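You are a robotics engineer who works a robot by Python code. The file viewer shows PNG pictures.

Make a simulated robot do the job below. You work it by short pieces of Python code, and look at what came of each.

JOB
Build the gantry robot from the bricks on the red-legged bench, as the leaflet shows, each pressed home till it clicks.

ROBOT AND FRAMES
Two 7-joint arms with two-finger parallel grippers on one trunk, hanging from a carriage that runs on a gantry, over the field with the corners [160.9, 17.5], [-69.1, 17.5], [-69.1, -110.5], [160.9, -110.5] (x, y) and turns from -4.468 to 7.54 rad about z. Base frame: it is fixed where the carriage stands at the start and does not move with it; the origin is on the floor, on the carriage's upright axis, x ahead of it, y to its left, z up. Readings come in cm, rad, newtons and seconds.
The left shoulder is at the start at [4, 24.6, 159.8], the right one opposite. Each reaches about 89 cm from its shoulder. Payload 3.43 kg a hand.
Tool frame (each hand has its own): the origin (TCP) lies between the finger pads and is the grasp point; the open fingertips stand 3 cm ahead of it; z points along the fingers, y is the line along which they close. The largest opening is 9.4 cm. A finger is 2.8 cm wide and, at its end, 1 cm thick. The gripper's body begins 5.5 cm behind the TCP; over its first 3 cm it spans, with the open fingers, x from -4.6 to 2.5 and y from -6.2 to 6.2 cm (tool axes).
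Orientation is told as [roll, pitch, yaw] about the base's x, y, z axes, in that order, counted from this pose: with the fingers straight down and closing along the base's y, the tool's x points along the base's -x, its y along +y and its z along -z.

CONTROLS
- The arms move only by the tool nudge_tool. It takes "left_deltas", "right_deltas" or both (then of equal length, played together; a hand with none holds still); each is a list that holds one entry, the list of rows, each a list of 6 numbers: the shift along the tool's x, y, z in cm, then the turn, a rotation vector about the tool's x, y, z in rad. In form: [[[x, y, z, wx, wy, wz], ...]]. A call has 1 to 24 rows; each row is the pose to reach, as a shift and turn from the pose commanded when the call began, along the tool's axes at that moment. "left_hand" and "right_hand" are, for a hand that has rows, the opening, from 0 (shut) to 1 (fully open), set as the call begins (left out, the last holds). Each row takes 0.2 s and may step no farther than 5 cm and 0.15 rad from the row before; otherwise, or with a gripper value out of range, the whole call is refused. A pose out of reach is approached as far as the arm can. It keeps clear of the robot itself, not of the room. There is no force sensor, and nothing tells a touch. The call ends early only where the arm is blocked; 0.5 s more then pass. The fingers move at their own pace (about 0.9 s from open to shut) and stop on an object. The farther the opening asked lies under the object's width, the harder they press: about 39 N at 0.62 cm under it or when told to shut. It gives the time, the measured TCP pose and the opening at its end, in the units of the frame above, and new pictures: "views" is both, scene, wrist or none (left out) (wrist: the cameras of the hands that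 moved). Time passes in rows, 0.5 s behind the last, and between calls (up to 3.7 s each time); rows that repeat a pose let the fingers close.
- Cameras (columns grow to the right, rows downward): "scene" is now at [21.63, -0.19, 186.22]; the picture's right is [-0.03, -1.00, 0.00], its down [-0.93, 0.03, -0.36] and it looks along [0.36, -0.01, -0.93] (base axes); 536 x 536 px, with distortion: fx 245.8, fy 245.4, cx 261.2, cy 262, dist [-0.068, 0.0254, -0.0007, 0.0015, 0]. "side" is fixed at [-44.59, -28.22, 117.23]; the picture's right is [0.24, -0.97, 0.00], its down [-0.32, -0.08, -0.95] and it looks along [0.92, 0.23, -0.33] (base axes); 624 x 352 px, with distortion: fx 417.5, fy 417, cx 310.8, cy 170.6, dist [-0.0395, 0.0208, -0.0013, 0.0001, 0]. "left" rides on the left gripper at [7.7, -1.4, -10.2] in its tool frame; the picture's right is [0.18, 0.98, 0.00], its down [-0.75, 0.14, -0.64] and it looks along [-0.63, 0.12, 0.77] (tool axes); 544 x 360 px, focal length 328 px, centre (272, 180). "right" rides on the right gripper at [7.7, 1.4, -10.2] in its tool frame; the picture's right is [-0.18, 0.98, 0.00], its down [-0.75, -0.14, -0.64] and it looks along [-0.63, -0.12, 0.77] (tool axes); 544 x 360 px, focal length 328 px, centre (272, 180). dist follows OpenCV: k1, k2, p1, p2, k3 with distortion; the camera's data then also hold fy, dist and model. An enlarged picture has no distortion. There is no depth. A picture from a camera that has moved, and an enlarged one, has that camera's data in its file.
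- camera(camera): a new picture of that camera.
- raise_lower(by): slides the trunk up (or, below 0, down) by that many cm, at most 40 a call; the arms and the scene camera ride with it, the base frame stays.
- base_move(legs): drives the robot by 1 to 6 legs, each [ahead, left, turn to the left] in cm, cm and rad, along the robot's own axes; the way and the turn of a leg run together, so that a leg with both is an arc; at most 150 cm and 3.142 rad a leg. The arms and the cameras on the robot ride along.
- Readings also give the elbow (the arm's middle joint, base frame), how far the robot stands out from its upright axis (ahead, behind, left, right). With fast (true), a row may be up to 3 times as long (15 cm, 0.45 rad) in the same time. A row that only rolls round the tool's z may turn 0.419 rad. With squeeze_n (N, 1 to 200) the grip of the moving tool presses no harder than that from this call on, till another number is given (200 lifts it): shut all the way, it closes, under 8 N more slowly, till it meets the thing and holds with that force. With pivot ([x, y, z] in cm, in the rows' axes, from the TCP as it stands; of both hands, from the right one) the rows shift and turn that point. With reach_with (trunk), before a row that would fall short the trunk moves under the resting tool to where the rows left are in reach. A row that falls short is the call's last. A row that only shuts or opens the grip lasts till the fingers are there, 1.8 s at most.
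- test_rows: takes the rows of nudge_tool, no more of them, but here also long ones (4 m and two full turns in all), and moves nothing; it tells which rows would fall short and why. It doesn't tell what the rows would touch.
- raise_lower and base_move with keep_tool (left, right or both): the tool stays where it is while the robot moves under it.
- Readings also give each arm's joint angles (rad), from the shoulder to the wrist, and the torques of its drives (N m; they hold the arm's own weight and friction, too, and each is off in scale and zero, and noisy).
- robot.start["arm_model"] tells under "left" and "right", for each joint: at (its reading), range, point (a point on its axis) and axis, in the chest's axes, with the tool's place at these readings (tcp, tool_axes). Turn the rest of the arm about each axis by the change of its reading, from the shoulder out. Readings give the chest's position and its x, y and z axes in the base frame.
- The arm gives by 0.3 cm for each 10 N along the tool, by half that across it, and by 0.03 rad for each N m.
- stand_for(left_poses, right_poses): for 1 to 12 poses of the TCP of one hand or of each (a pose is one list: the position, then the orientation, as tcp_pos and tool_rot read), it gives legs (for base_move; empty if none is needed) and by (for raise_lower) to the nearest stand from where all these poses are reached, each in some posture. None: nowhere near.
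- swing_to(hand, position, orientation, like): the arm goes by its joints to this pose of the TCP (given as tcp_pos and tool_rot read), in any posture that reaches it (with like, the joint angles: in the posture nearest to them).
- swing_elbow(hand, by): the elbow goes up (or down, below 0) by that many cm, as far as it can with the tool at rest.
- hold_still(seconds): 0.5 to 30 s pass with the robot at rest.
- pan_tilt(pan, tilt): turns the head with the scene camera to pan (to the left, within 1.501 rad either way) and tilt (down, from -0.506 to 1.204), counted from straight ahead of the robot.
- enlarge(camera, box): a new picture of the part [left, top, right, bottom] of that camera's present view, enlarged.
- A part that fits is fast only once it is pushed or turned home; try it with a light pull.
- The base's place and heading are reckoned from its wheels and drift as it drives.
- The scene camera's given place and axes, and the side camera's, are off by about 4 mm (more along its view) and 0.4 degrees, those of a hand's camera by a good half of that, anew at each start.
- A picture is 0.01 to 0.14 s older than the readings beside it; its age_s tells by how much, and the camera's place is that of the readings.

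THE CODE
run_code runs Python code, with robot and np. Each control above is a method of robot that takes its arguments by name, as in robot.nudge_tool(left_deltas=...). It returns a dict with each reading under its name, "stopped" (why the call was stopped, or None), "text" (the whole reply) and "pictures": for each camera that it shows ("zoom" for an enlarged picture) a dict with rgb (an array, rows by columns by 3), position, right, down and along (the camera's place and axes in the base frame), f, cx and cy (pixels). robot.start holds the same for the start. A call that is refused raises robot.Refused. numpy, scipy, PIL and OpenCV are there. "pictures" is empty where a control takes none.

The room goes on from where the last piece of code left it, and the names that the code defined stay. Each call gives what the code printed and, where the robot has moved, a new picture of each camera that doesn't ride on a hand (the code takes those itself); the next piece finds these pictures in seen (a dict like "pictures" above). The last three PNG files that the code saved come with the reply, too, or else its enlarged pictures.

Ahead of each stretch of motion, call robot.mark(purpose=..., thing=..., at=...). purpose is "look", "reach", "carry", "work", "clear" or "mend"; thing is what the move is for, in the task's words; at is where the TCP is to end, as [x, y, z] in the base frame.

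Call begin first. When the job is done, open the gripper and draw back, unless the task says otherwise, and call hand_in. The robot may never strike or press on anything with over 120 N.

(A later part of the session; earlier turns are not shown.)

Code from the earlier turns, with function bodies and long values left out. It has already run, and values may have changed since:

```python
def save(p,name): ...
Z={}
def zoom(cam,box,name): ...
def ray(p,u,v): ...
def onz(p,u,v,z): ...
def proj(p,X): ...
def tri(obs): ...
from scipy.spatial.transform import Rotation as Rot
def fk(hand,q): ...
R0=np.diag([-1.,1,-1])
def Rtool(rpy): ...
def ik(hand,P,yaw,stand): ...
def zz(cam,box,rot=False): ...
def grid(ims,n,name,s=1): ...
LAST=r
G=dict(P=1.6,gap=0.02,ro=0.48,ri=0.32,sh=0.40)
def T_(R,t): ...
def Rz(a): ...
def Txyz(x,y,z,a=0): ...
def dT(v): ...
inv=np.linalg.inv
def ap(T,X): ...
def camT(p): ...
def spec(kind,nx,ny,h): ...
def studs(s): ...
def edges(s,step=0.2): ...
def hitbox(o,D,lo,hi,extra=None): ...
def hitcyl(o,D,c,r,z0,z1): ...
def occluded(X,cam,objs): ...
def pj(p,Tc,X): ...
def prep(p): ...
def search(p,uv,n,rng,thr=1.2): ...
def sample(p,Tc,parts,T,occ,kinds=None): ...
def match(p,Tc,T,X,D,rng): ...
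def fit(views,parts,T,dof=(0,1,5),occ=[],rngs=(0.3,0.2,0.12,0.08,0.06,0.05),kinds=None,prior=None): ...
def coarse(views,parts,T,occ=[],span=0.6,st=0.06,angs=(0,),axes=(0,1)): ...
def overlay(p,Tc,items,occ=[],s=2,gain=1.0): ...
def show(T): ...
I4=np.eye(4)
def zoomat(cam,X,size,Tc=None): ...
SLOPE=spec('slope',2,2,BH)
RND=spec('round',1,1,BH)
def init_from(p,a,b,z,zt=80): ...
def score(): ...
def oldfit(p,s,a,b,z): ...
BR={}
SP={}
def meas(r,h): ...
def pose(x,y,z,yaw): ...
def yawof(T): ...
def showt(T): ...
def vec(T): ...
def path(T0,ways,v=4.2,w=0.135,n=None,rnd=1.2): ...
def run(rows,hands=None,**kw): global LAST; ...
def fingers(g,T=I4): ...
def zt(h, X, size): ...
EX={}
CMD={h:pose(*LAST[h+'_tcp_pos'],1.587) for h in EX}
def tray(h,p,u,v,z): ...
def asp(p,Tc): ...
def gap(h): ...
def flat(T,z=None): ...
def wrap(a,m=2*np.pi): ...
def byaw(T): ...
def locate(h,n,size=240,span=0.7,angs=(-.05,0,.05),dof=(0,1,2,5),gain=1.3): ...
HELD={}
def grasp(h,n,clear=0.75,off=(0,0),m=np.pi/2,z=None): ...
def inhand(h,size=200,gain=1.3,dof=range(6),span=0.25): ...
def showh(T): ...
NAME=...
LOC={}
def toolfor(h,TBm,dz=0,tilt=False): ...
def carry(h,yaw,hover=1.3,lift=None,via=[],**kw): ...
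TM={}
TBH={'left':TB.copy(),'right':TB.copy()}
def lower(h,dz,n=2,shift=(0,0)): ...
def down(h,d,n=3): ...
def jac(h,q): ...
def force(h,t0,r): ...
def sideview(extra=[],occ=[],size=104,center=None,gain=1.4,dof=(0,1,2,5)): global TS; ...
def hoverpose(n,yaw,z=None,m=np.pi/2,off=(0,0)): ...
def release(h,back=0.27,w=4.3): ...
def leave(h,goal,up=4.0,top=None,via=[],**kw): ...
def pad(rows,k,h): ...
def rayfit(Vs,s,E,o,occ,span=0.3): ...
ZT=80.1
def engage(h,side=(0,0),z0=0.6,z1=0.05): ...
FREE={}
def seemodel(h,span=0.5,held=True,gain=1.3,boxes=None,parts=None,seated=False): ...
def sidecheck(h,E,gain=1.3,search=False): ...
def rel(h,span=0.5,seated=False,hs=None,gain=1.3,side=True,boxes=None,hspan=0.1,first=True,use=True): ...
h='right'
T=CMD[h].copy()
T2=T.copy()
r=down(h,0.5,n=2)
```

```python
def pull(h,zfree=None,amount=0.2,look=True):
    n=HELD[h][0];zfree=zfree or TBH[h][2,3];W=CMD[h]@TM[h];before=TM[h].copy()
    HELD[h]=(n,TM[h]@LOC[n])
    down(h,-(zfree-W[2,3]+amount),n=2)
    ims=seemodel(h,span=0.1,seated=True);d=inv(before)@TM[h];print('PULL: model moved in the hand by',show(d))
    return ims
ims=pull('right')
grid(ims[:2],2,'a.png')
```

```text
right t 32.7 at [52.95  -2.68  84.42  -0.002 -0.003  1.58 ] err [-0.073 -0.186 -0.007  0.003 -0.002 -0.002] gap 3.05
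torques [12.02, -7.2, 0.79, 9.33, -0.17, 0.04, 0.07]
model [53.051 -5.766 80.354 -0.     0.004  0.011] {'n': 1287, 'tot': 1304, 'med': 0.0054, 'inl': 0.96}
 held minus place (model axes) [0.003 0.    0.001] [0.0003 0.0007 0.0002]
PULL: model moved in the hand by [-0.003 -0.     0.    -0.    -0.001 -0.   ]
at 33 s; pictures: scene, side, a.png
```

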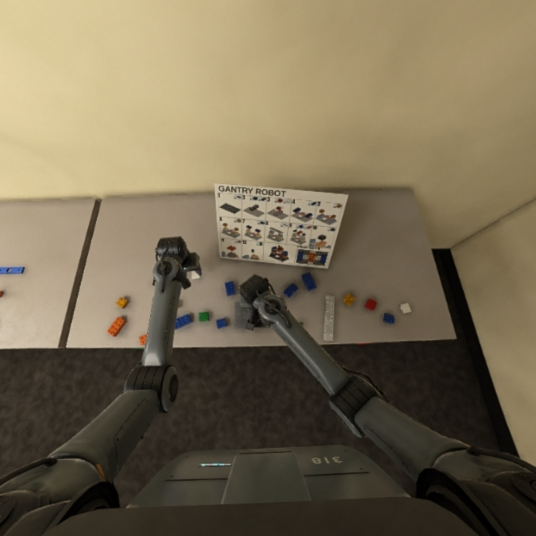

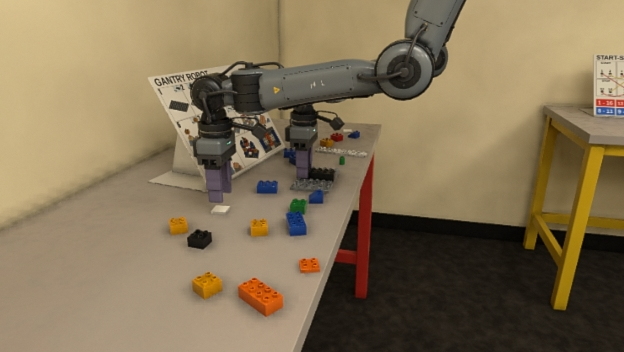

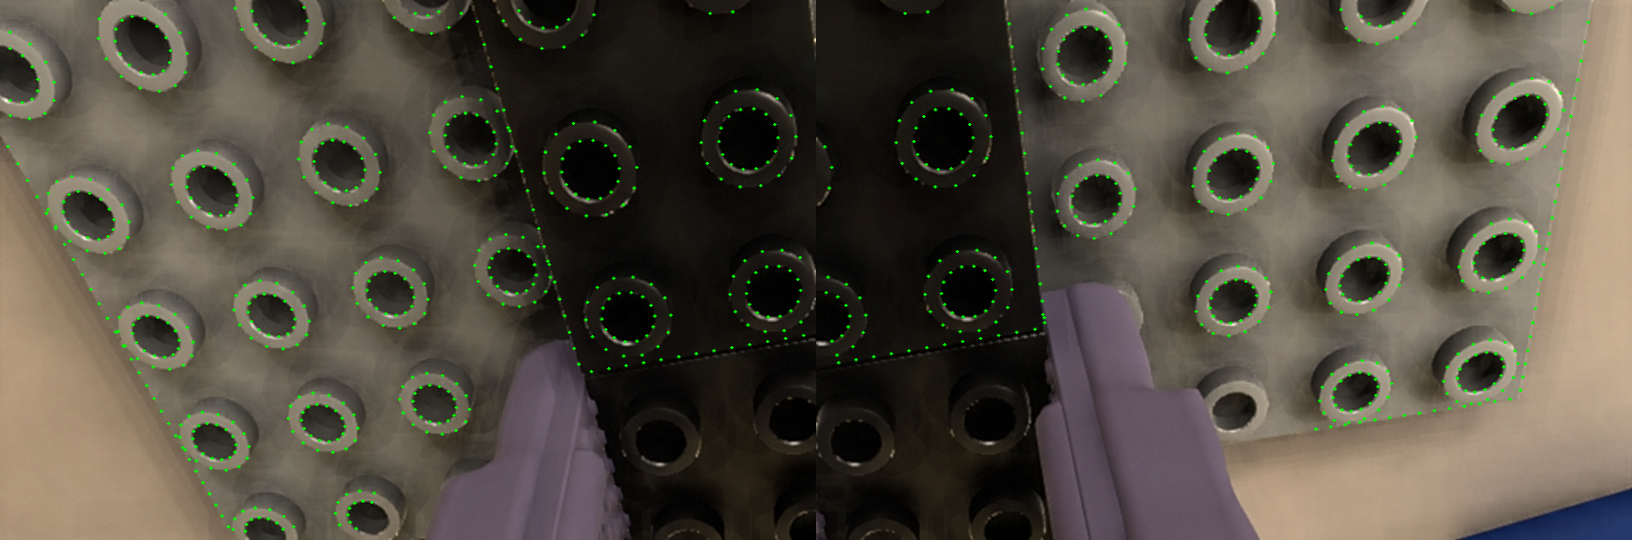

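```python
def scenefit(n,T,size=90,span=1.2,angs=np.arange(-.15,.16,.05),z=79.9):
    p=zoomat('scene',T[:3,3],size);V=[(p,camT(p))];s=SP[n];T=flat(T,z)
    T=coarse(V,[(s,I4)],T,span=span,st=0.1,angs=angs)
    T,info=fit(V,[(s,I4)],T,rngs=(.2,.15,.1,.1));print(n,show(T),info)
    u,v=pj(p,V[0][1],T[None,:3,3])[0].astype(int);u=np.clip(u,90,446);v=np.clip(v,90,446)
    return T,overlay(p,V[0][1],[([(s,I4)],T)],s=2,gain=1.5)[2*v-180:2*v+180,2*u-180:2*u+180]
SP.update(s1=SLOPE,s2=SLOPE,cyl=RND)
off=np.array([0.9,0.45,0])  # head camera minus arm frame
ims=[];SC={}
for n,T in [('red',BR['red']),('y4',BR['y4']),('tile2',BR['tile2']),('s2',Txyz(100.2,-8.8,80,1.25)),('s1',Txyz(40.5,-9.2,80,1.8)),('cyl',Txyz(68.5,-9.8,80,0)),('b24a',BR['b24a']),('y1',BR['y1']),('y2',BR['y2']),('k2',BR['k2'])]:
    T=T.copy();T[:3,3]+=off
    SC[n],im=scenefit(n,T,angs=np.arange(-.3,.31,.075) if n in('s1','s2') else (-.05,0,.05));ims.append(im)
grid(ims,5,'b.png')
for n in ('red','y4','tile2','s2','s1','cyl'):
    BR[n]=SC[n].copy();BR[n][:3,3]-=off
release('right',back=0.2)
gr=hoverpose('red',1.3);print(showt(gr))
robot.mark(purpose='reach',thing=NAME['red'],at=[float(v) for v in gr[:3,3]])
run({'right':leave('right',gr)})
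i1=locate('left','tile1',size=200,gain=1,span=0.2)
grasp('left','tile1',clear=0.1)
i2=inhand('left',size=190,gain=1)
i3=locate('right','red',size=200)
grid([i1,i2,i3],2,'a.png')
```

```text
red [95.48  -2.873 79.9    0.     0.    -0.59 ] {'n': 229, 'tot': 229, 'med': 0.0203, 'inl': 0.58}
y4 [87.549 -0.844 79.9    0.     0.    -0.66 ] {'n': 222, 'tot': 229, 'med': 0.0239, 'inl': 0.51}
tile2 [108.61   -4.467  79.9     0.      0.      0.197] {'n': 100, 'tot': 100, 'med': 0.0117, 'inl': 0.78}
s2 [101.383  -7.904  79.9     0.      0.      1.204] {'n': 177, 'tot': 185, 'med': 0.0202, 'inl': 0.52}
s1 [41.199 -8.396 79.9    0.     0.     1.849] {'n': 183, 'tot': 185, 'med': 0.0207, 'inl': 0.6}
cyl [69.746 -8.91  79.9    0.     0.     1.767] {'n': 57, 'tot': 74, 'med': 0.0328, 'inl': 0.3}
b24a [27.019 -7.828 79.9    0.     0.     0.424] {'n': 317, 'tot': 389, 'med': 0.0165, 'inl': 0.57}
y1 [24.417 -1.16  79.9    0.     0.     0.429] {'n': 88, 'tot': 229, 'med': 0.0551, 'inl': 0.11}
y2 [21.55  14.186 79.9    0.     0.    -0.903] {'n': 114, 'tot': 230, 'med': 0.0542, 'inl': 0.12}
k2 [16.685  7.046 79.9    0.     0.    -0.17 ] {'n': 144, 'tot': 229, 'med': 0.0448, 'inl': 0.23}
right t 33.2 at [53.03  -2.6   84.1   -0.002 -0.003  1.58 ] err [ 0.007 -0.106 -0.127  0.003 -0.002 -0.002] gap 3.05
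right t 34.0 at [53.03  -2.62  84.12  -0.002 -0.003  1.58 ] err [ 0.007 -0.126 -0.107  0.003 -0.002 -0.002] gap 4.35
[94.58  -3.323 88.02   0.     0.     0.981]
right t 37.1 at [94.66  -3.31  87.86   0.002 -0.002  0.98 ] err [ 0.08   0.013 -0.16   0.003  0.001 -0.001] gap 4.35
tile1 found [29.849  9.645 80.13   0.     0.     0.099] {'n': 99, 'tot': 99, 'med': 0.007, 'inl': 1.0} shift [-0.05 -0.01  0.13]
left t 38.4 at [29.67   9.55  83.11  -0.004  0.001  1.668] err [-0.176 -0.102 -0.09  -0.001 -0.004 -0.001] gap 4.3
left t 39.3 at [29.66   9.55  83.11  -0.004 -0.001  1.668] err [-0.186 -0.102 -0.09   0.001 -0.004 -0.001] gap 3.07
tile1 in hand [-0.08   0.03   3.224 -0.026 -0.02  -0.008] {'n': 49, 'tot': 50, 'med': 0.0015, 'inl': 0.92}
red found [94.315 -3.642 80.137  0.     0.    -0.594] {'n': 207, 'tot': 208, 'med': 0.0084, 'inl': 0.87} shift [-0.26 -0.32  0.24]
at 39 s; pictures: scene, side, b.png, a.png
```

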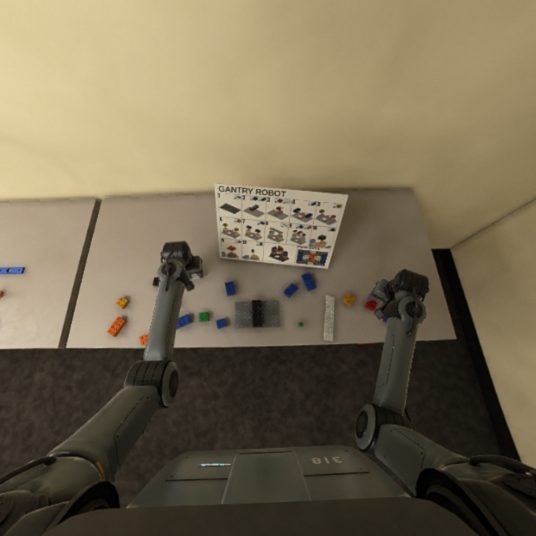

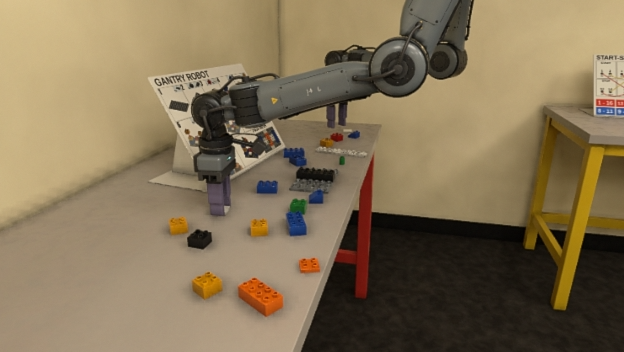

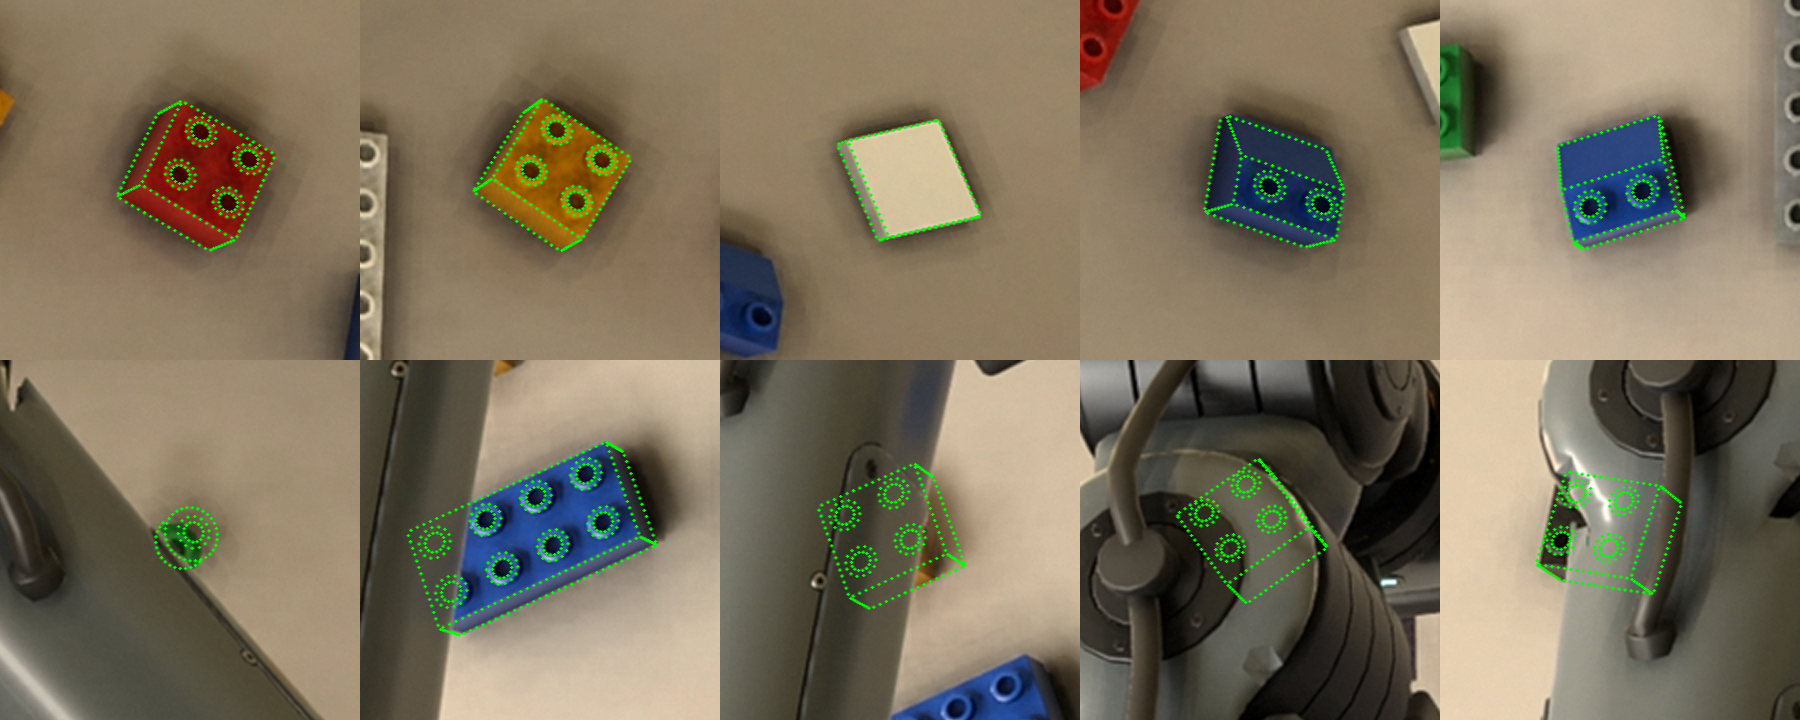

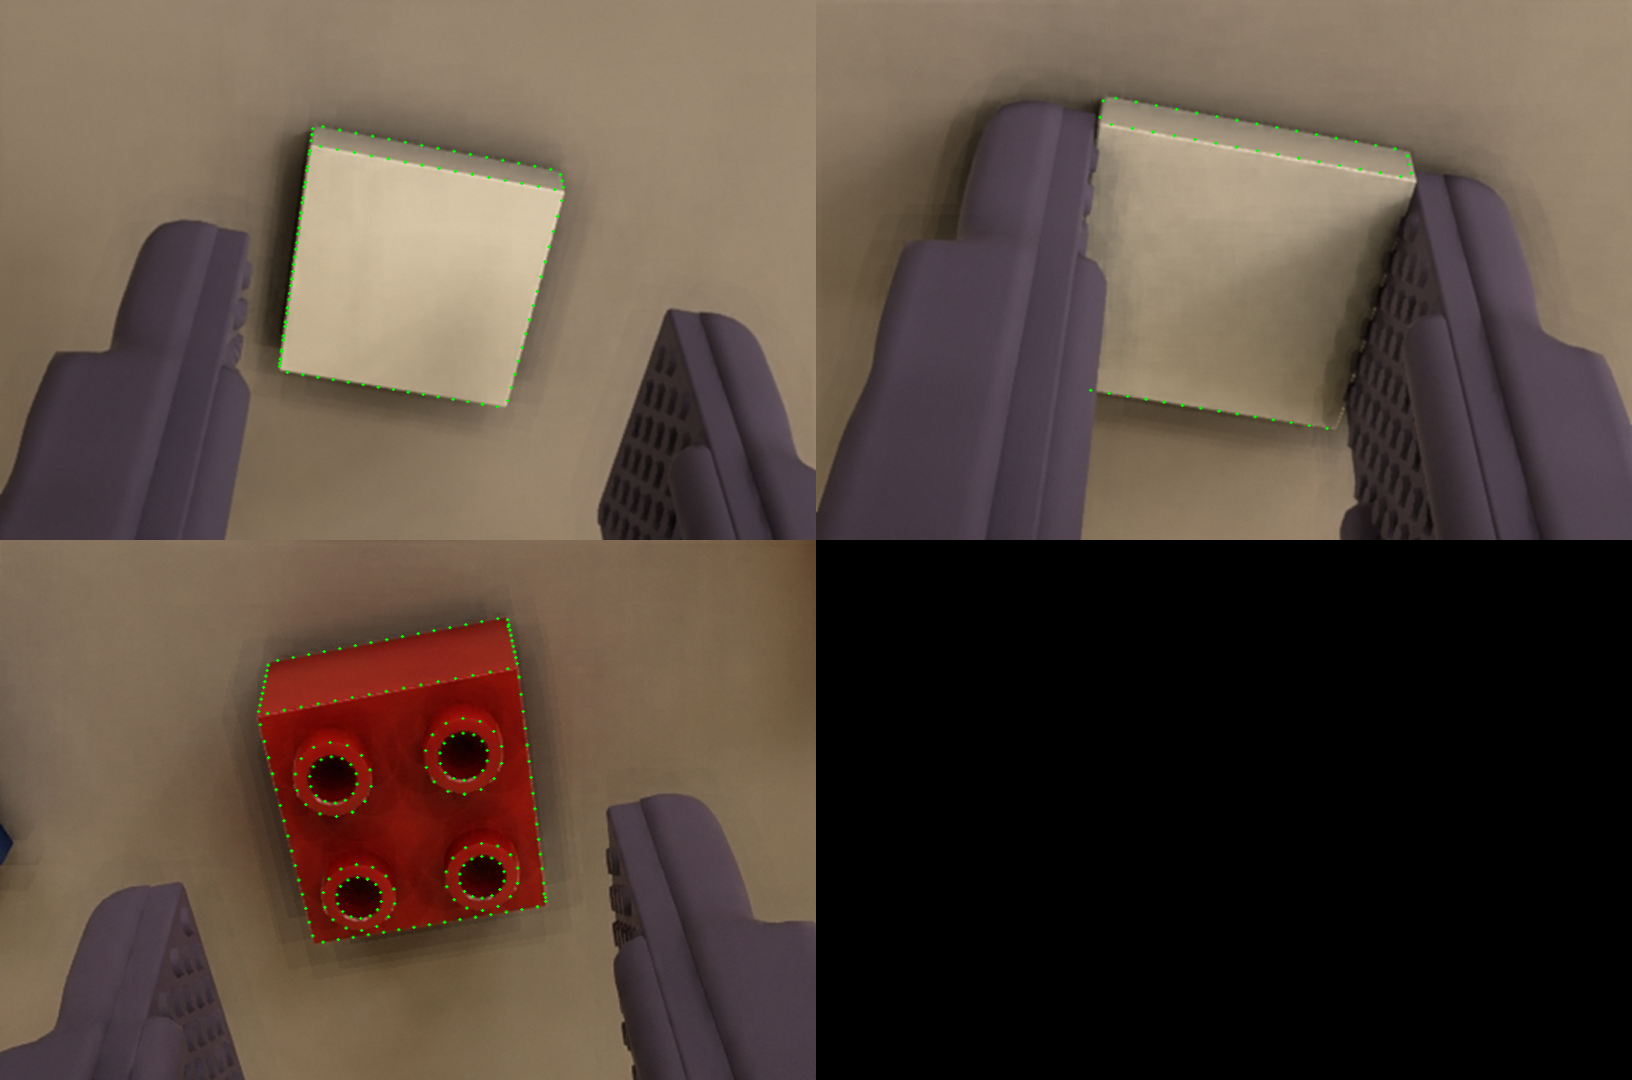

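```python
lib9=r'''
YAWOFF={'left':0.003,'right':0.0}
def canon(h,T):
    R=T[:3,:3];k=min(range(4),key=lambda k:Rot.from_matrix(R@(R0@Rz(k*np.pi/2)).T).magnitude())
    return T_(Rz(YAWOFF[h])@R0@Rz(k*np.pi/2),T[:3,3])
def inhand(h,size=200,gain=1.3,dof=(0,1,2),span=0.25):
    n,T=HELD[h];s=SP[n];T=canon(h,T);p=zt(h,ap(T,np.array([0,0,s['h']/2])),size);V=[(p,EX[h])];oc=fingers(gap(h)-0.1)
    T=coarse(V,[(s,I4)],T,oc,span=span,st=0.05)
    T,info=fit(V,[(s,I4)],T,dof=dof,occ=oc,rngs=(.15,.12,.1,.08,.06,.05));HELD[h]=(n,T)
    T6,i6=fit(V,[(s,I4)],T,dof=range(6),occ=oc,rngs=(.1,.08,.06,.05))
    print(n,'in hand',showh(T)[:3],info,'| free fit',showh(T6));Z['held'+n]=(p,T)
    return overlay(p,EX[h],[([(s,I4)],T)],oc,s=1.5,gain=gain)
'''
open('lib9.py','w').write(lib9);exec(lib9)
TS=Z['TS1'].copy()
TBH['left']=Txyz(53.05,-5.75,80.1,0.007)
inhand('left',size=190,gain=1)
carry('left',np.pi/2,hover=1.1)
E=rel('left',span=0.4,gain=1.1)
```

```text
tile1 in hand [0.001 0.007 3.098] {'n': 49, 'tot': 50, 'med': 0.0071, 'inl': 0.98} | free fit [-0.079  0.029  3.223 -0.026 -0.02  -0.007]
left t 41.5 at [53.15  -2.63  86.89   0.    -0.004  1.585] err [ 0.116 -0.081  0.032  0.004  0.     0.004] gap 3.07
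tile1 in hand [-0.003  0.001  3.104] {'n': 45, 'tot': 50, 'med': 0.0064, 'inl': 0.76} | free fit [ 0.076 -0.04   2.982  0.026  0.038  0.019]
model [53.022 -5.801 80.13  -0.012 -0.     0.002] {'n': 1370, 'tot': 1392, 'med': 0.0063, 'inl': 0.91}
 held minus place (model axes) [0.02  0.012 1.101] [0.0116 0.0001 0.0045]
 side model [53.613 -5.012 79.581  0.     0.     0.012] {'n': 1560, 'tot': 1609, 'med': 0.0214, 'inl': 0.54}
 side view would shift by [ 0.015 -0.066  0.111] 42 [10.2 10.7 12.9 15.  15.  13.4 11.6 10.7 10.3  9.6  9.1  8.3  7.7]
 FINAL held minus place [ 0.035 -0.054  1.212] in hand [ 0.063 -0.014  2.993  0.    -0.     0.003]
at 41 s; pictures: scene, side, a.png
```

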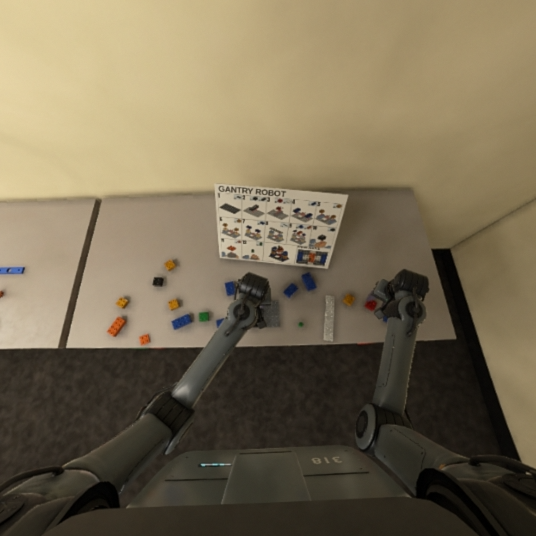

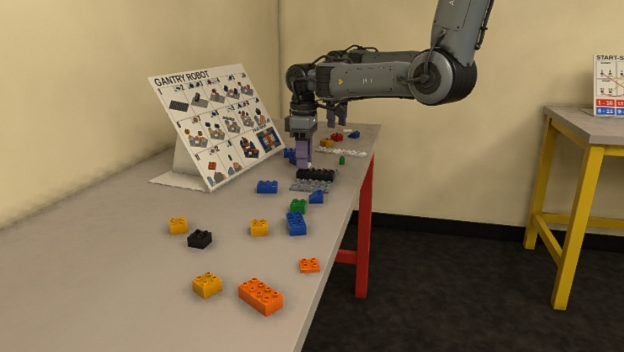

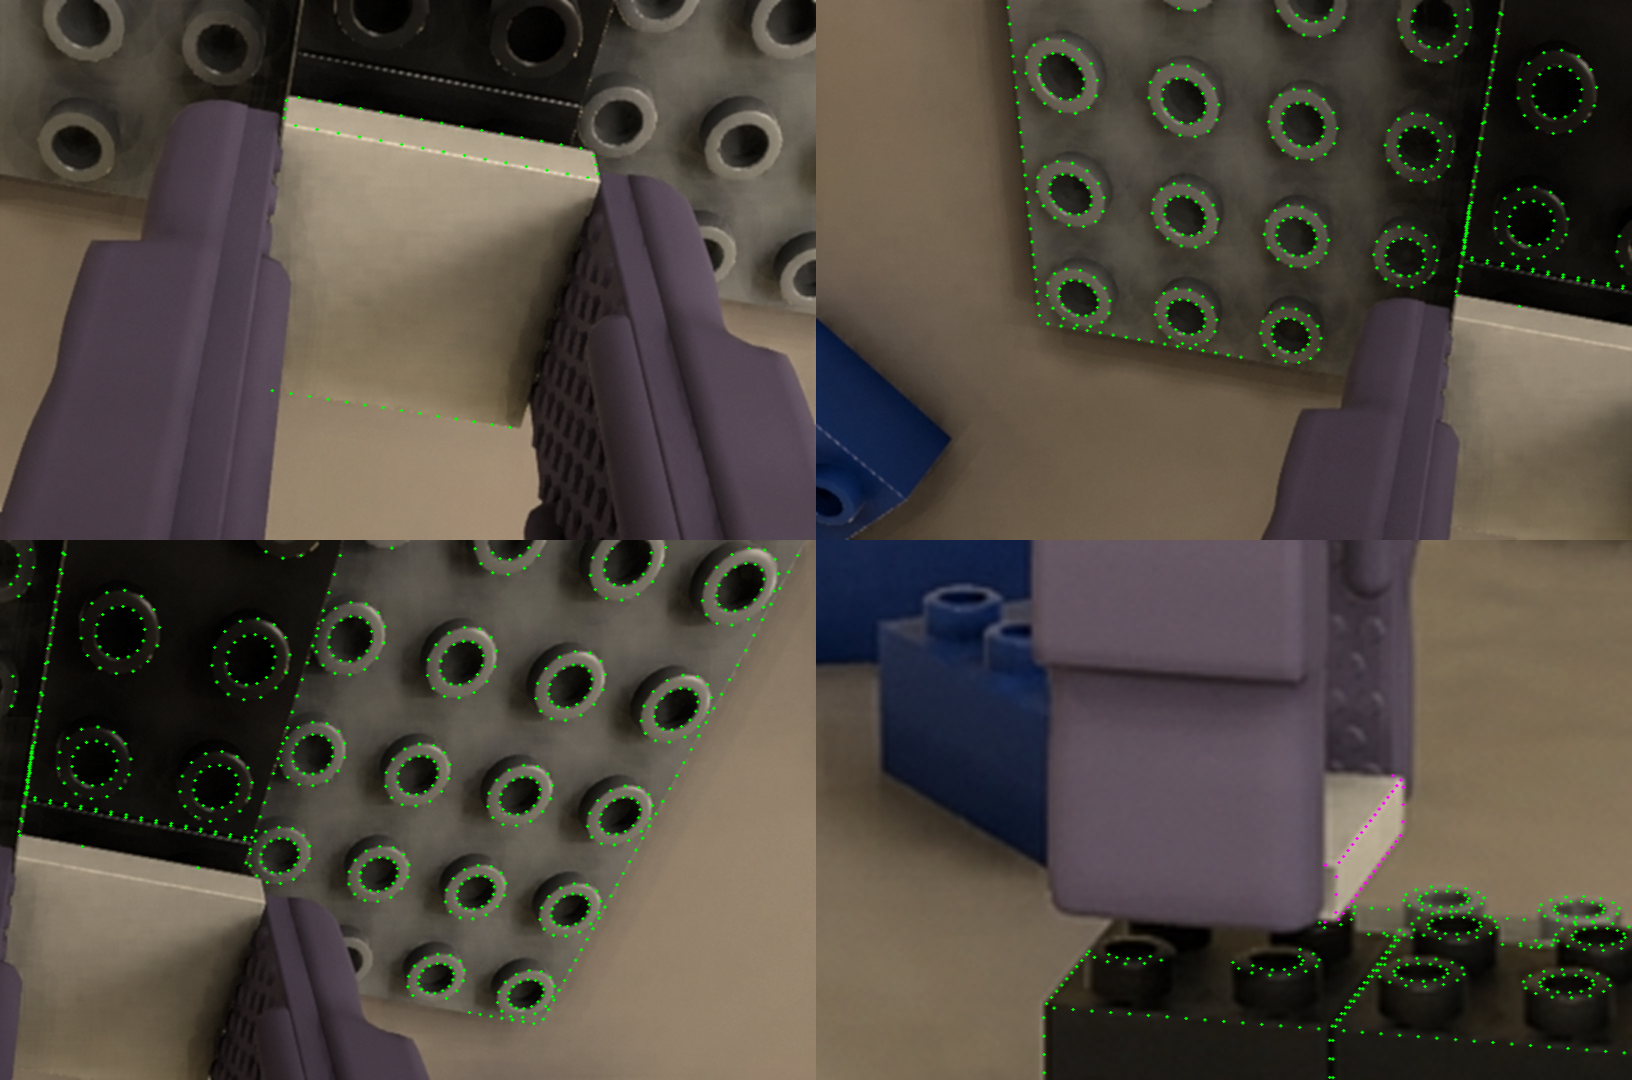

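```python
def setheld(h,xyz):
    n,T=HELD[h];T=T.copy();T[:3,3]=xyz;HELD[h]=(n,T)
def step(h,dz,n=2,shift=(0,0),gainxy=1.0):
    W=CMD[h]@TM[h];goal=toolfor(h,W@Txyz(shift[0],shift[1],0),dz);S=CMD[h].copy();R=[]
    for k in range(1,n+1):
        A=goal.copy();A[2,3]=S[2,3]+(goal[2,3]-S[2,3])*k/n;R.append(A)
    if LAST[h+'_tcp_pos'][2]-S[2,3]<0.2: TBH[h]=flat(W);FREE[h]=LAST[h+'_joint torques']
    print('step',(goal[:3,3]-S[:3,3]).round(3),round(yawof(goal)-yawof(S),4))
    r=run({h:R});print('force',force(h,FREE[h],r))
setheld('left',[0.03,-0.007,3.05])
step('left',0.58)
E=rel('left',span=0.2,first=False,gain=1.1)
```

```text
step [-0.028  0.014 -0.575] -0.0045
left t 42.2 at [53.03  -2.68  86.15  -0.    -0.003  1.575] err [ 0.023 -0.145 -0.133  0.003  0.    -0.001] gap 3.07
force [ 0.7  0.8 -0.5]
model [52.992 -5.843 80.125 -0.012  0.002  0.006] {'n': 1377, 'tot': 1386, 'med': 0.0062, 'inl': 0.91}
 held minus place (model axes) [0.038 0.041 0.586] [ 0.0118 -0.0015 -0.004 ]
 slip in the fingers [-0.003  0.002  0.   ] {'n': 47, 'tot': 50, 'med': 0.006, 'inl': 0.92}
 side model [53.613 -5.013 79.581  0.     0.     0.012] {'n': 1524, 'tot': 1568, 'med': 0.0224, 'inl': 0.52}
 side view would shift by [ 0.008 -0.036  0.06 ] 39 [11.2 11.5 11.6 13.4 14.7 14.8 13.7 12.6 11.8 11.4 11.3 10.6 10. ]
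 FINAL held minus place [0.038 0.041 0.586] in hand [ 0.03  -0.007  3.05   0.     0.     0.003]
at 42 s; pictures: scene, side, a.png
```

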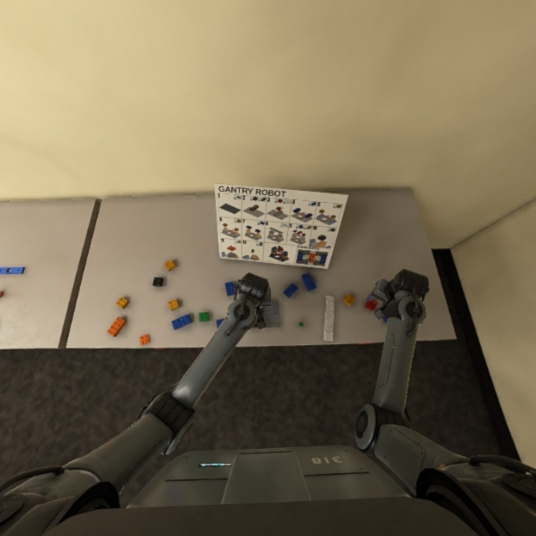

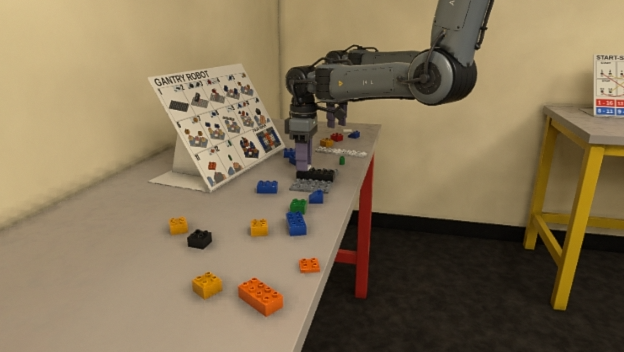

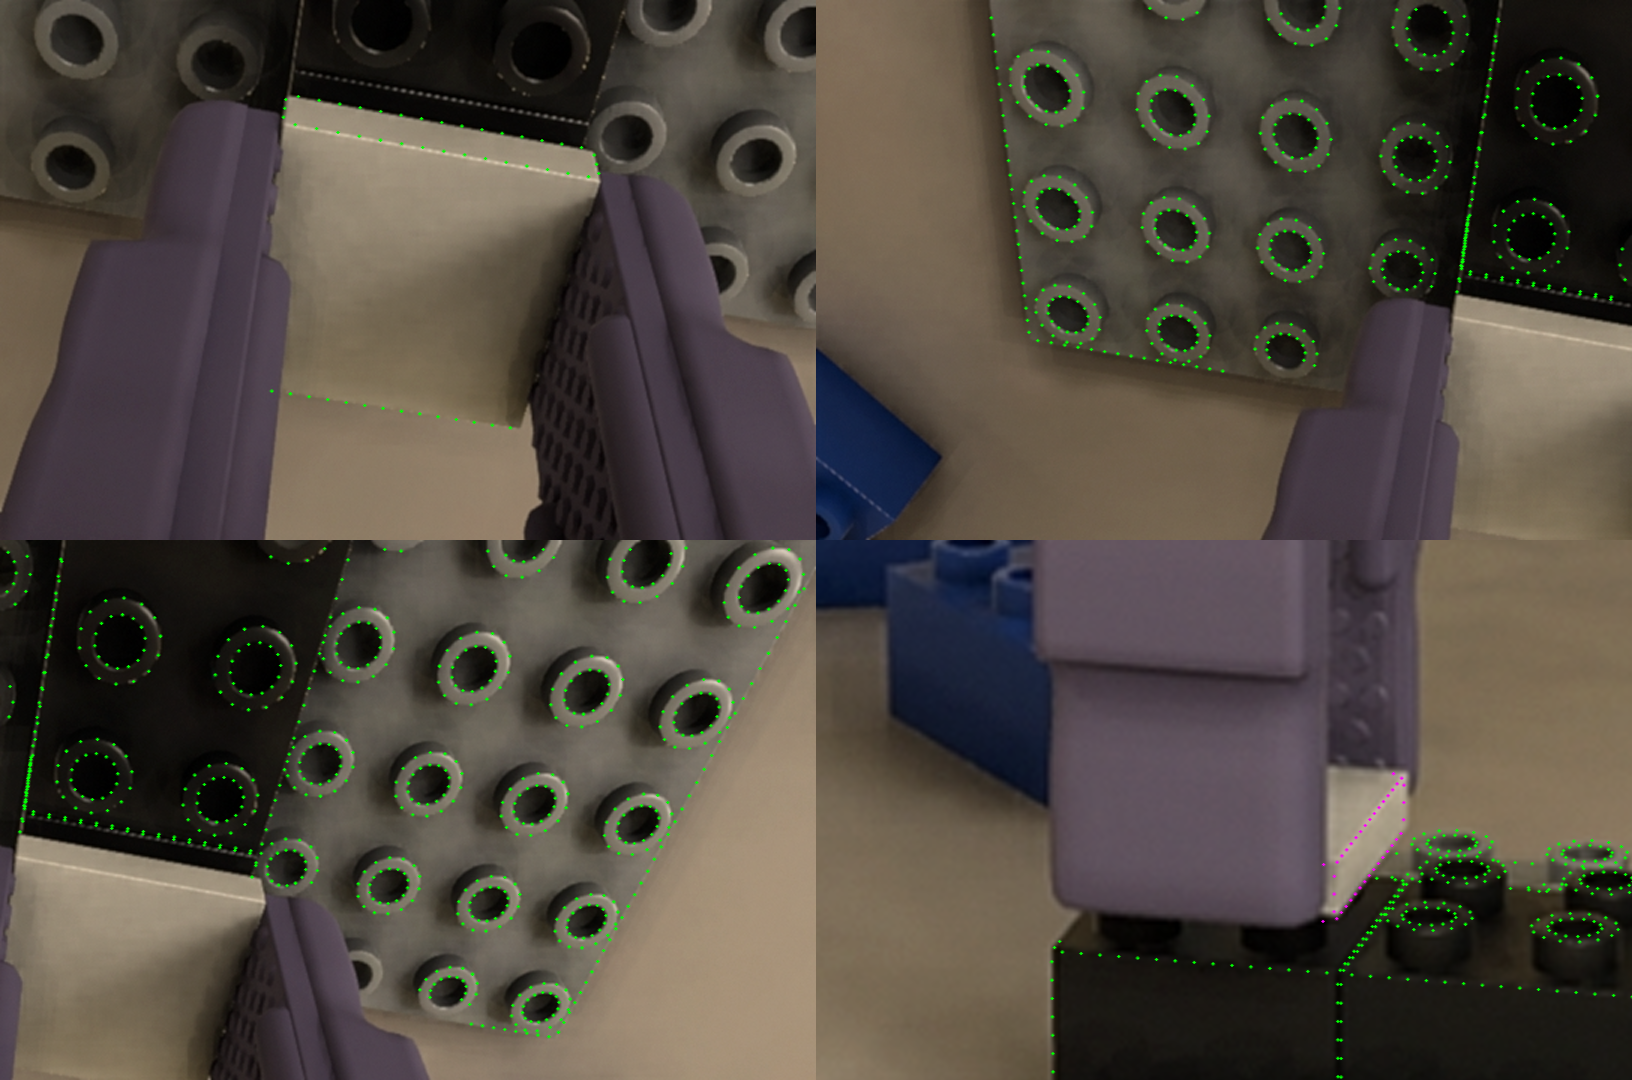

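```python
step('left',0.1,shift=(0,0.015))
E=rel('left',span=0.2,first=False,gain=1.1)
```

```text
step [-0.039 -0.032 -0.486] 0.004
left t 42.7 at [52.96  -2.54  86.    -0.002 -0.003  1.575] err [-0.007  0.027  0.203  0.003 -0.002 -0.005] gap 3.07
force [ 1.6 -0.8 -7.1]
model [52.999 -5.869 79.915 -0.012  0.003  0.009] {'n': 1370, 'tot': 1391, 'med': 0.0066, 'inl': 0.9}
 held minus place (model axes) [-0.004  0.037  0.312] [ 0.0124 -0.003  -0.0024]
 slip in the fingers [-0.004  0.001  0.   ] {'n': 47, 'tot': 50, 'med': 0.0063, 'inl': 0.94}
 side model [53.613 -5.023 79.569  0.     0.     0.01 ] {'n': 1514, 'tot': 1553, 'med': 0.0222, 'inl': 0.53}
 side view would shift by [ 0.007 -0.031  0.051] 39 [12.2 12.8 13.5 14.4 15.9 16.  14.8 13.8 13.1 12.6 12.1 11.4 10.4]
 FINAL held minus place [-0.004  0.037  0.312] in hand [ 0.03  -0.007  3.05  -0.     0.     0.003]
at 43 s; pictures: scene, side, a.png
```

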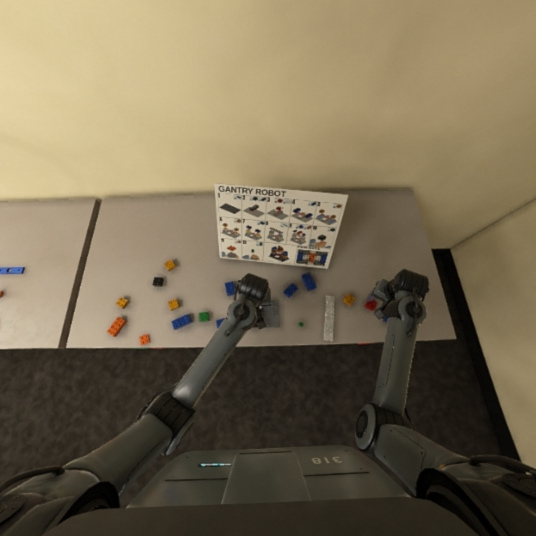

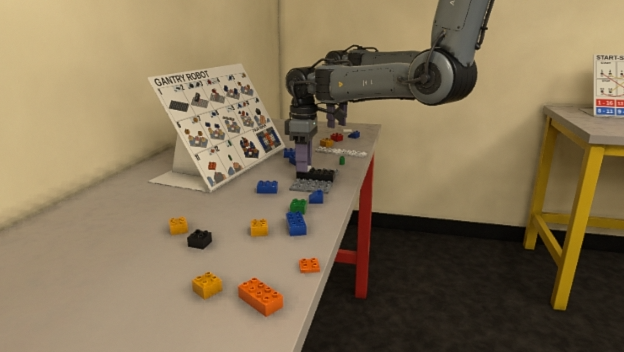

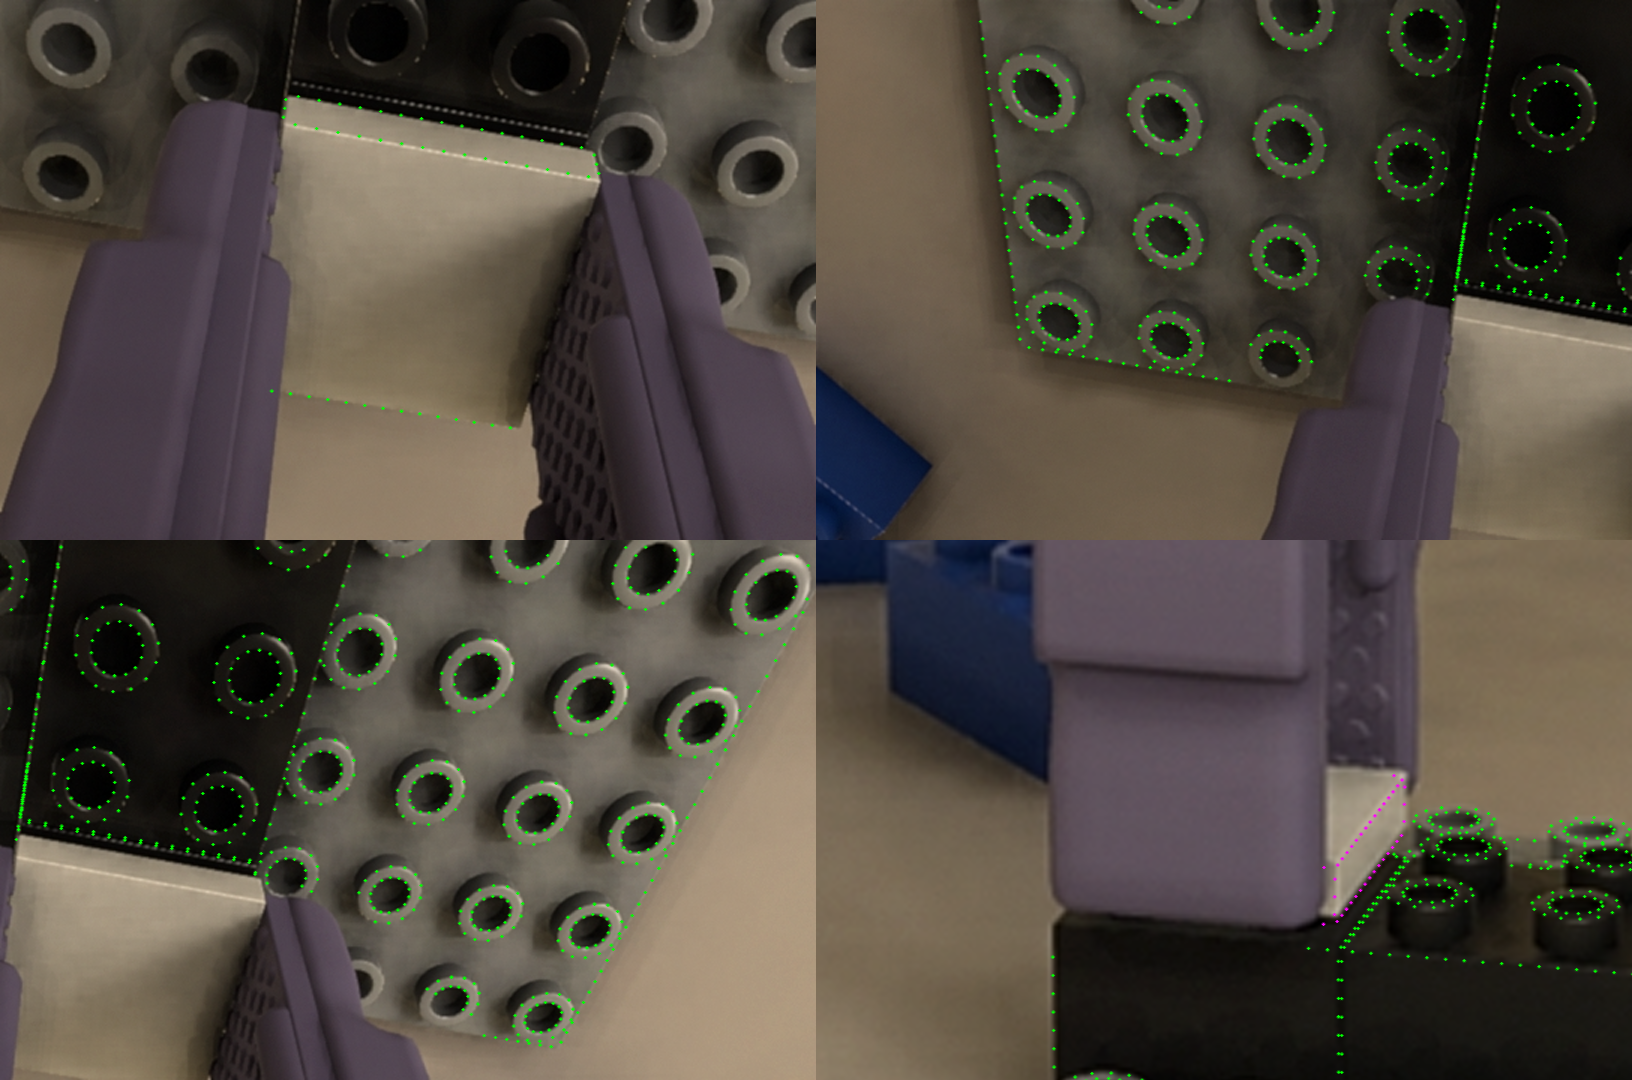

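```python
def press(h,d=1.25,n=4):
    nme=HELD[h][0];robot.mark(purpose='work',thing=NAME[nme],at=[float(v) for v in np.array(LAST[h+'_tcp_pos'])-[0,0,.35]])
    r=down(h,d,n=n);print('force',force(h,FREE[h],r))
setheld('left',[0.063,-0.014,2.995])
press('left',1.25)
E=rel('left',span=0.15,first=False,gain=1.1)
```

```text
left t 43.8 at [53.04  -2.49  85.64  -0.002 -0.001  1.575] err [ 0.073  0.077  1.093  0.001 -0.002 -0.005] gap 3.07
torques [5.81, -1.44, 0.31, -1.08, 0.03, 2.13, 0.01]
force [ 11.1  -4.  -32.5]
model [52.993 -5.864 78.992 -0.01   0.004  0.008] {'n': 1376, 'tot': 1401, 'med': 0.006, 'inl': 0.89}
 held minus place (model axes) [0.005 0.009 0.032] [ 0.0101 -0.0044 -0.0019]
 slip in the fingers [-0.011  0.001  0.   ] {'n': 52, 'tot': 53, 'med': 0.0047, 'inl': 0.92}
 side model [53.612 -4.97  79.569  0.     0.     0.009] {'n': 1519, 'tot': 1545, 'med': 0.0228, 'inl': 0.52}
 side view would shift by [ 0.001 -0.005  0.009] 39 [12.5 13.1 13.4 13.5 14.  15.9 16.4 14.9 13.  12.1 11.7 11.  10.4]
 FINAL held minus place [0.005 0.009 0.032] in hand [ 0.063 -0.014  2.995  0.     0.     0.003]
at 44 s; pictures: scene, side, a.png
```

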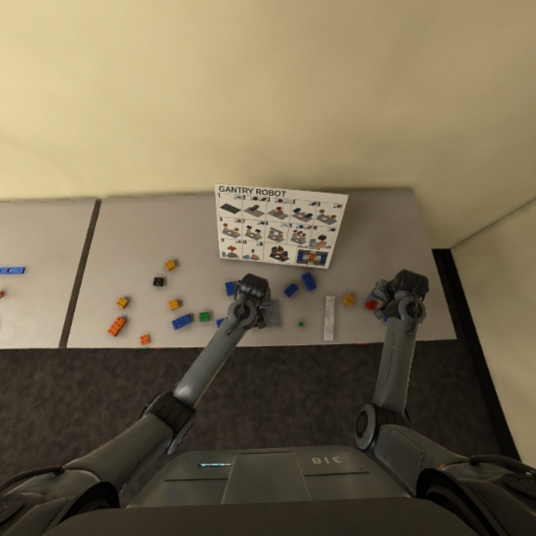

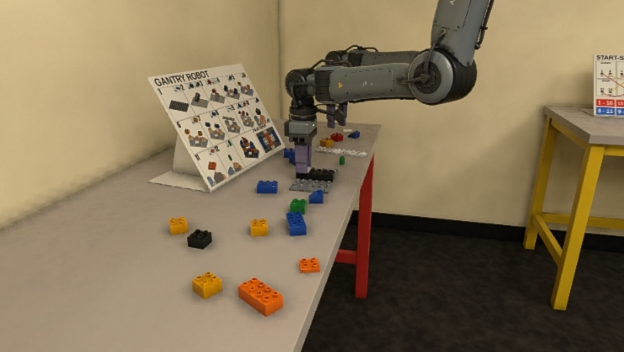

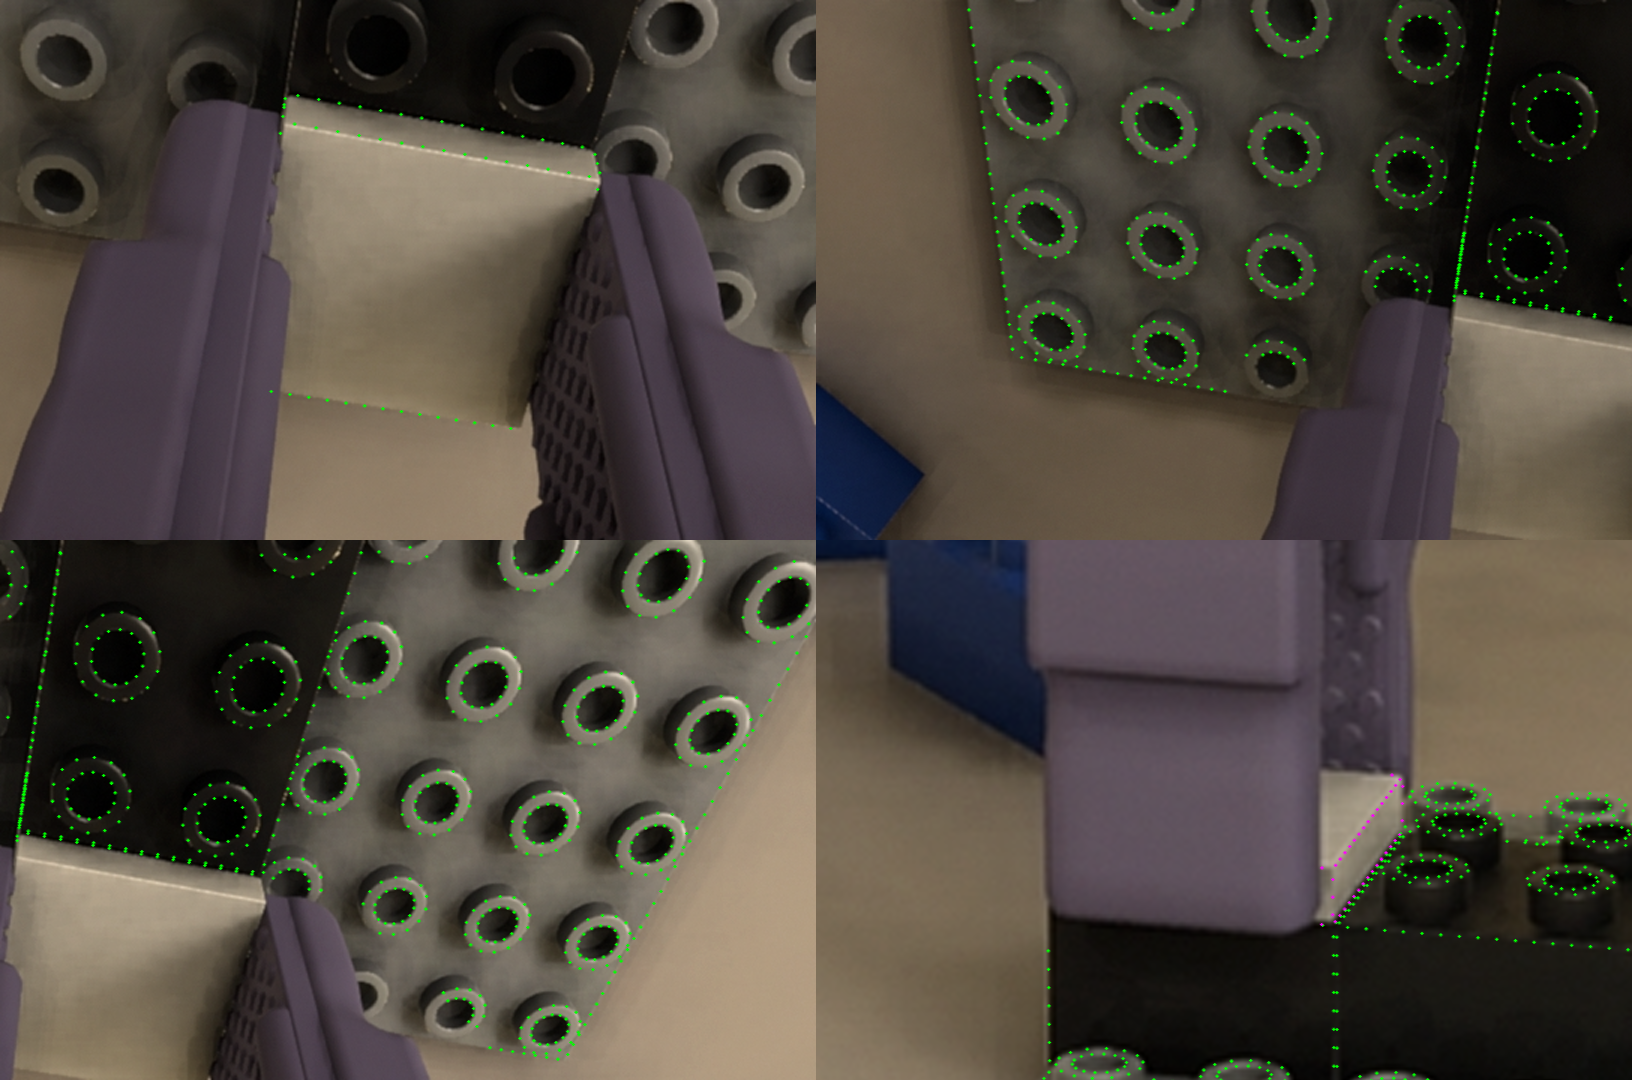

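```python
G['gap']=0.055
for n,h_ in (('tile1','left'),('k1','right'),('k24','left')):
    p,T=Z['held'+n];T,info=fit([(p,EX[h_])],[(SP[n],I4)],canon(h_,T),dof=(0,1,2),occ=fingers(2.95),rngs=(.1,.08,.06,.05));print(n,showh(T)[:3],info)
seemodel('left',span=0.05)
ims=pull('left')
assert abs((inv(TM['left'])@HELD['left'][1])[2,3]-LOC['tile1'][2,3])<0.04
release('left',back=0.18)
BR['b24a']=Txyz(26.15,-8.15,ZT,0.42)
gl=hoverpose('b24a',0.5,m=np.pi)
robot.mark(purpose='reach',thing=NAME['b24a'],at=[float(v) for v in gl[:3,3]])
run({'left':leave('left',gl,up=3.5)},{'left':0.47})
i1=locate('left','b24a',size=260)
i2=locate('right','red',size=200,span=0.1)
grasp('right','red',clear=0.7)
i3=inhand('right',size=190)
grid([i1,i2,i3,ims[0]],2,'a.png')
```

```text
tile1 [ 0.04  -0.01   3.028] {'n': 45, 'tot': 50, 'med': 0.0068, 'inl': 0.72}
k1 [0.018 0.003 3.623] {'n': 157, 'tot': 174, 'med': 0.007, 'inl': 0.85}
k24 [-0.005 -0.007  3.545] {'n': 302, 'tot': 312, 'med': 0.0082, 'inl': 0.84}
model [52.99  -5.864 78.992 -0.01   0.003  0.008] {'n': 1375, 'tot': 1401, 'med': 0.0061, 'inl': 0.93}
 held minus place (model axes) [0.01  0.009 0.031] [ 0.0098 -0.0033 -0.0015]
left t 44.7 at [52.84  -2.61  85.79  -0.    -0.003  1.575] err [-0.127 -0.043 -0.089  0.003  0.    -0.005] gap 3.07
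torques [11.4, -6.96, -1.14, 8.18, 0.05, 0.06, 0.09]
model [52.991 -5.863 80.323 -0.01   0.003  0.008] {'n': 1383, 'tot': 1401, 'med': 0.0062, 'inl': 0.93}
 held minus place (model axes) [-0.001 -0.002  0.004] [0.0006 0.0002 0.0001]
PULL: model moved in the hand by [ 0.001  0.001 -0.002 -0.001 -0.    -0.   ]
left t 45.2 at [53.03  -2.57  85.66  -0.    -0.003  1.575] err [ 0.063 -0.003 -0.039  0.003  0.    -0.005] gap 3.07
left t 46.1 at [53.    -2.56  85.61  -0.    -0.003  1.575] err [ 0.033  0.007 -0.089  0.003  0.    -0.005] gap 4.27
left t 48.7 at [25.98  -8.3   88.13   0.002  0.001  0.418] err [-0.17  -0.15   0.11   0.001  0.002 -0.002] gap 4.49
b24a found [26.065 -7.978 79.993  0.     0.     0.419] {'n': 388, 'tot': 389, 'med': 0.0061, 'inl': 0.85} shift [-0.09  0.17 -0.11]
red found [94.299 -3.664 80.224  0.     0.    -0.593] {'n': 208, 'tot': 208, 'med': 0.0081, 'inl': 0.91} shift [-0.02 -0.03  0.11]
right t 49.9 at [94.23  -3.79  83.68  -0.    -0.002  0.98 ] err [-0.086 -0.144 -0.12   0.002 -0.001  0.002] gap 4.35
right t 50.8 at [94.26  -3.76  83.69  -0.    -0.002  0.98 ] err [-0.056 -0.114 -0.11   0.002 -0.001  0.002] gap 3.03
red in hand [-0.057 -0.003  3.704] {'n': 173, 'tot': 174, 'med': 0.0089, 'inl': 0.96} | free fit [-0.062  0.001  3.689 -0.001 -0.011  0.001]
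at 51 s; pictures: scene, side, a.png
```

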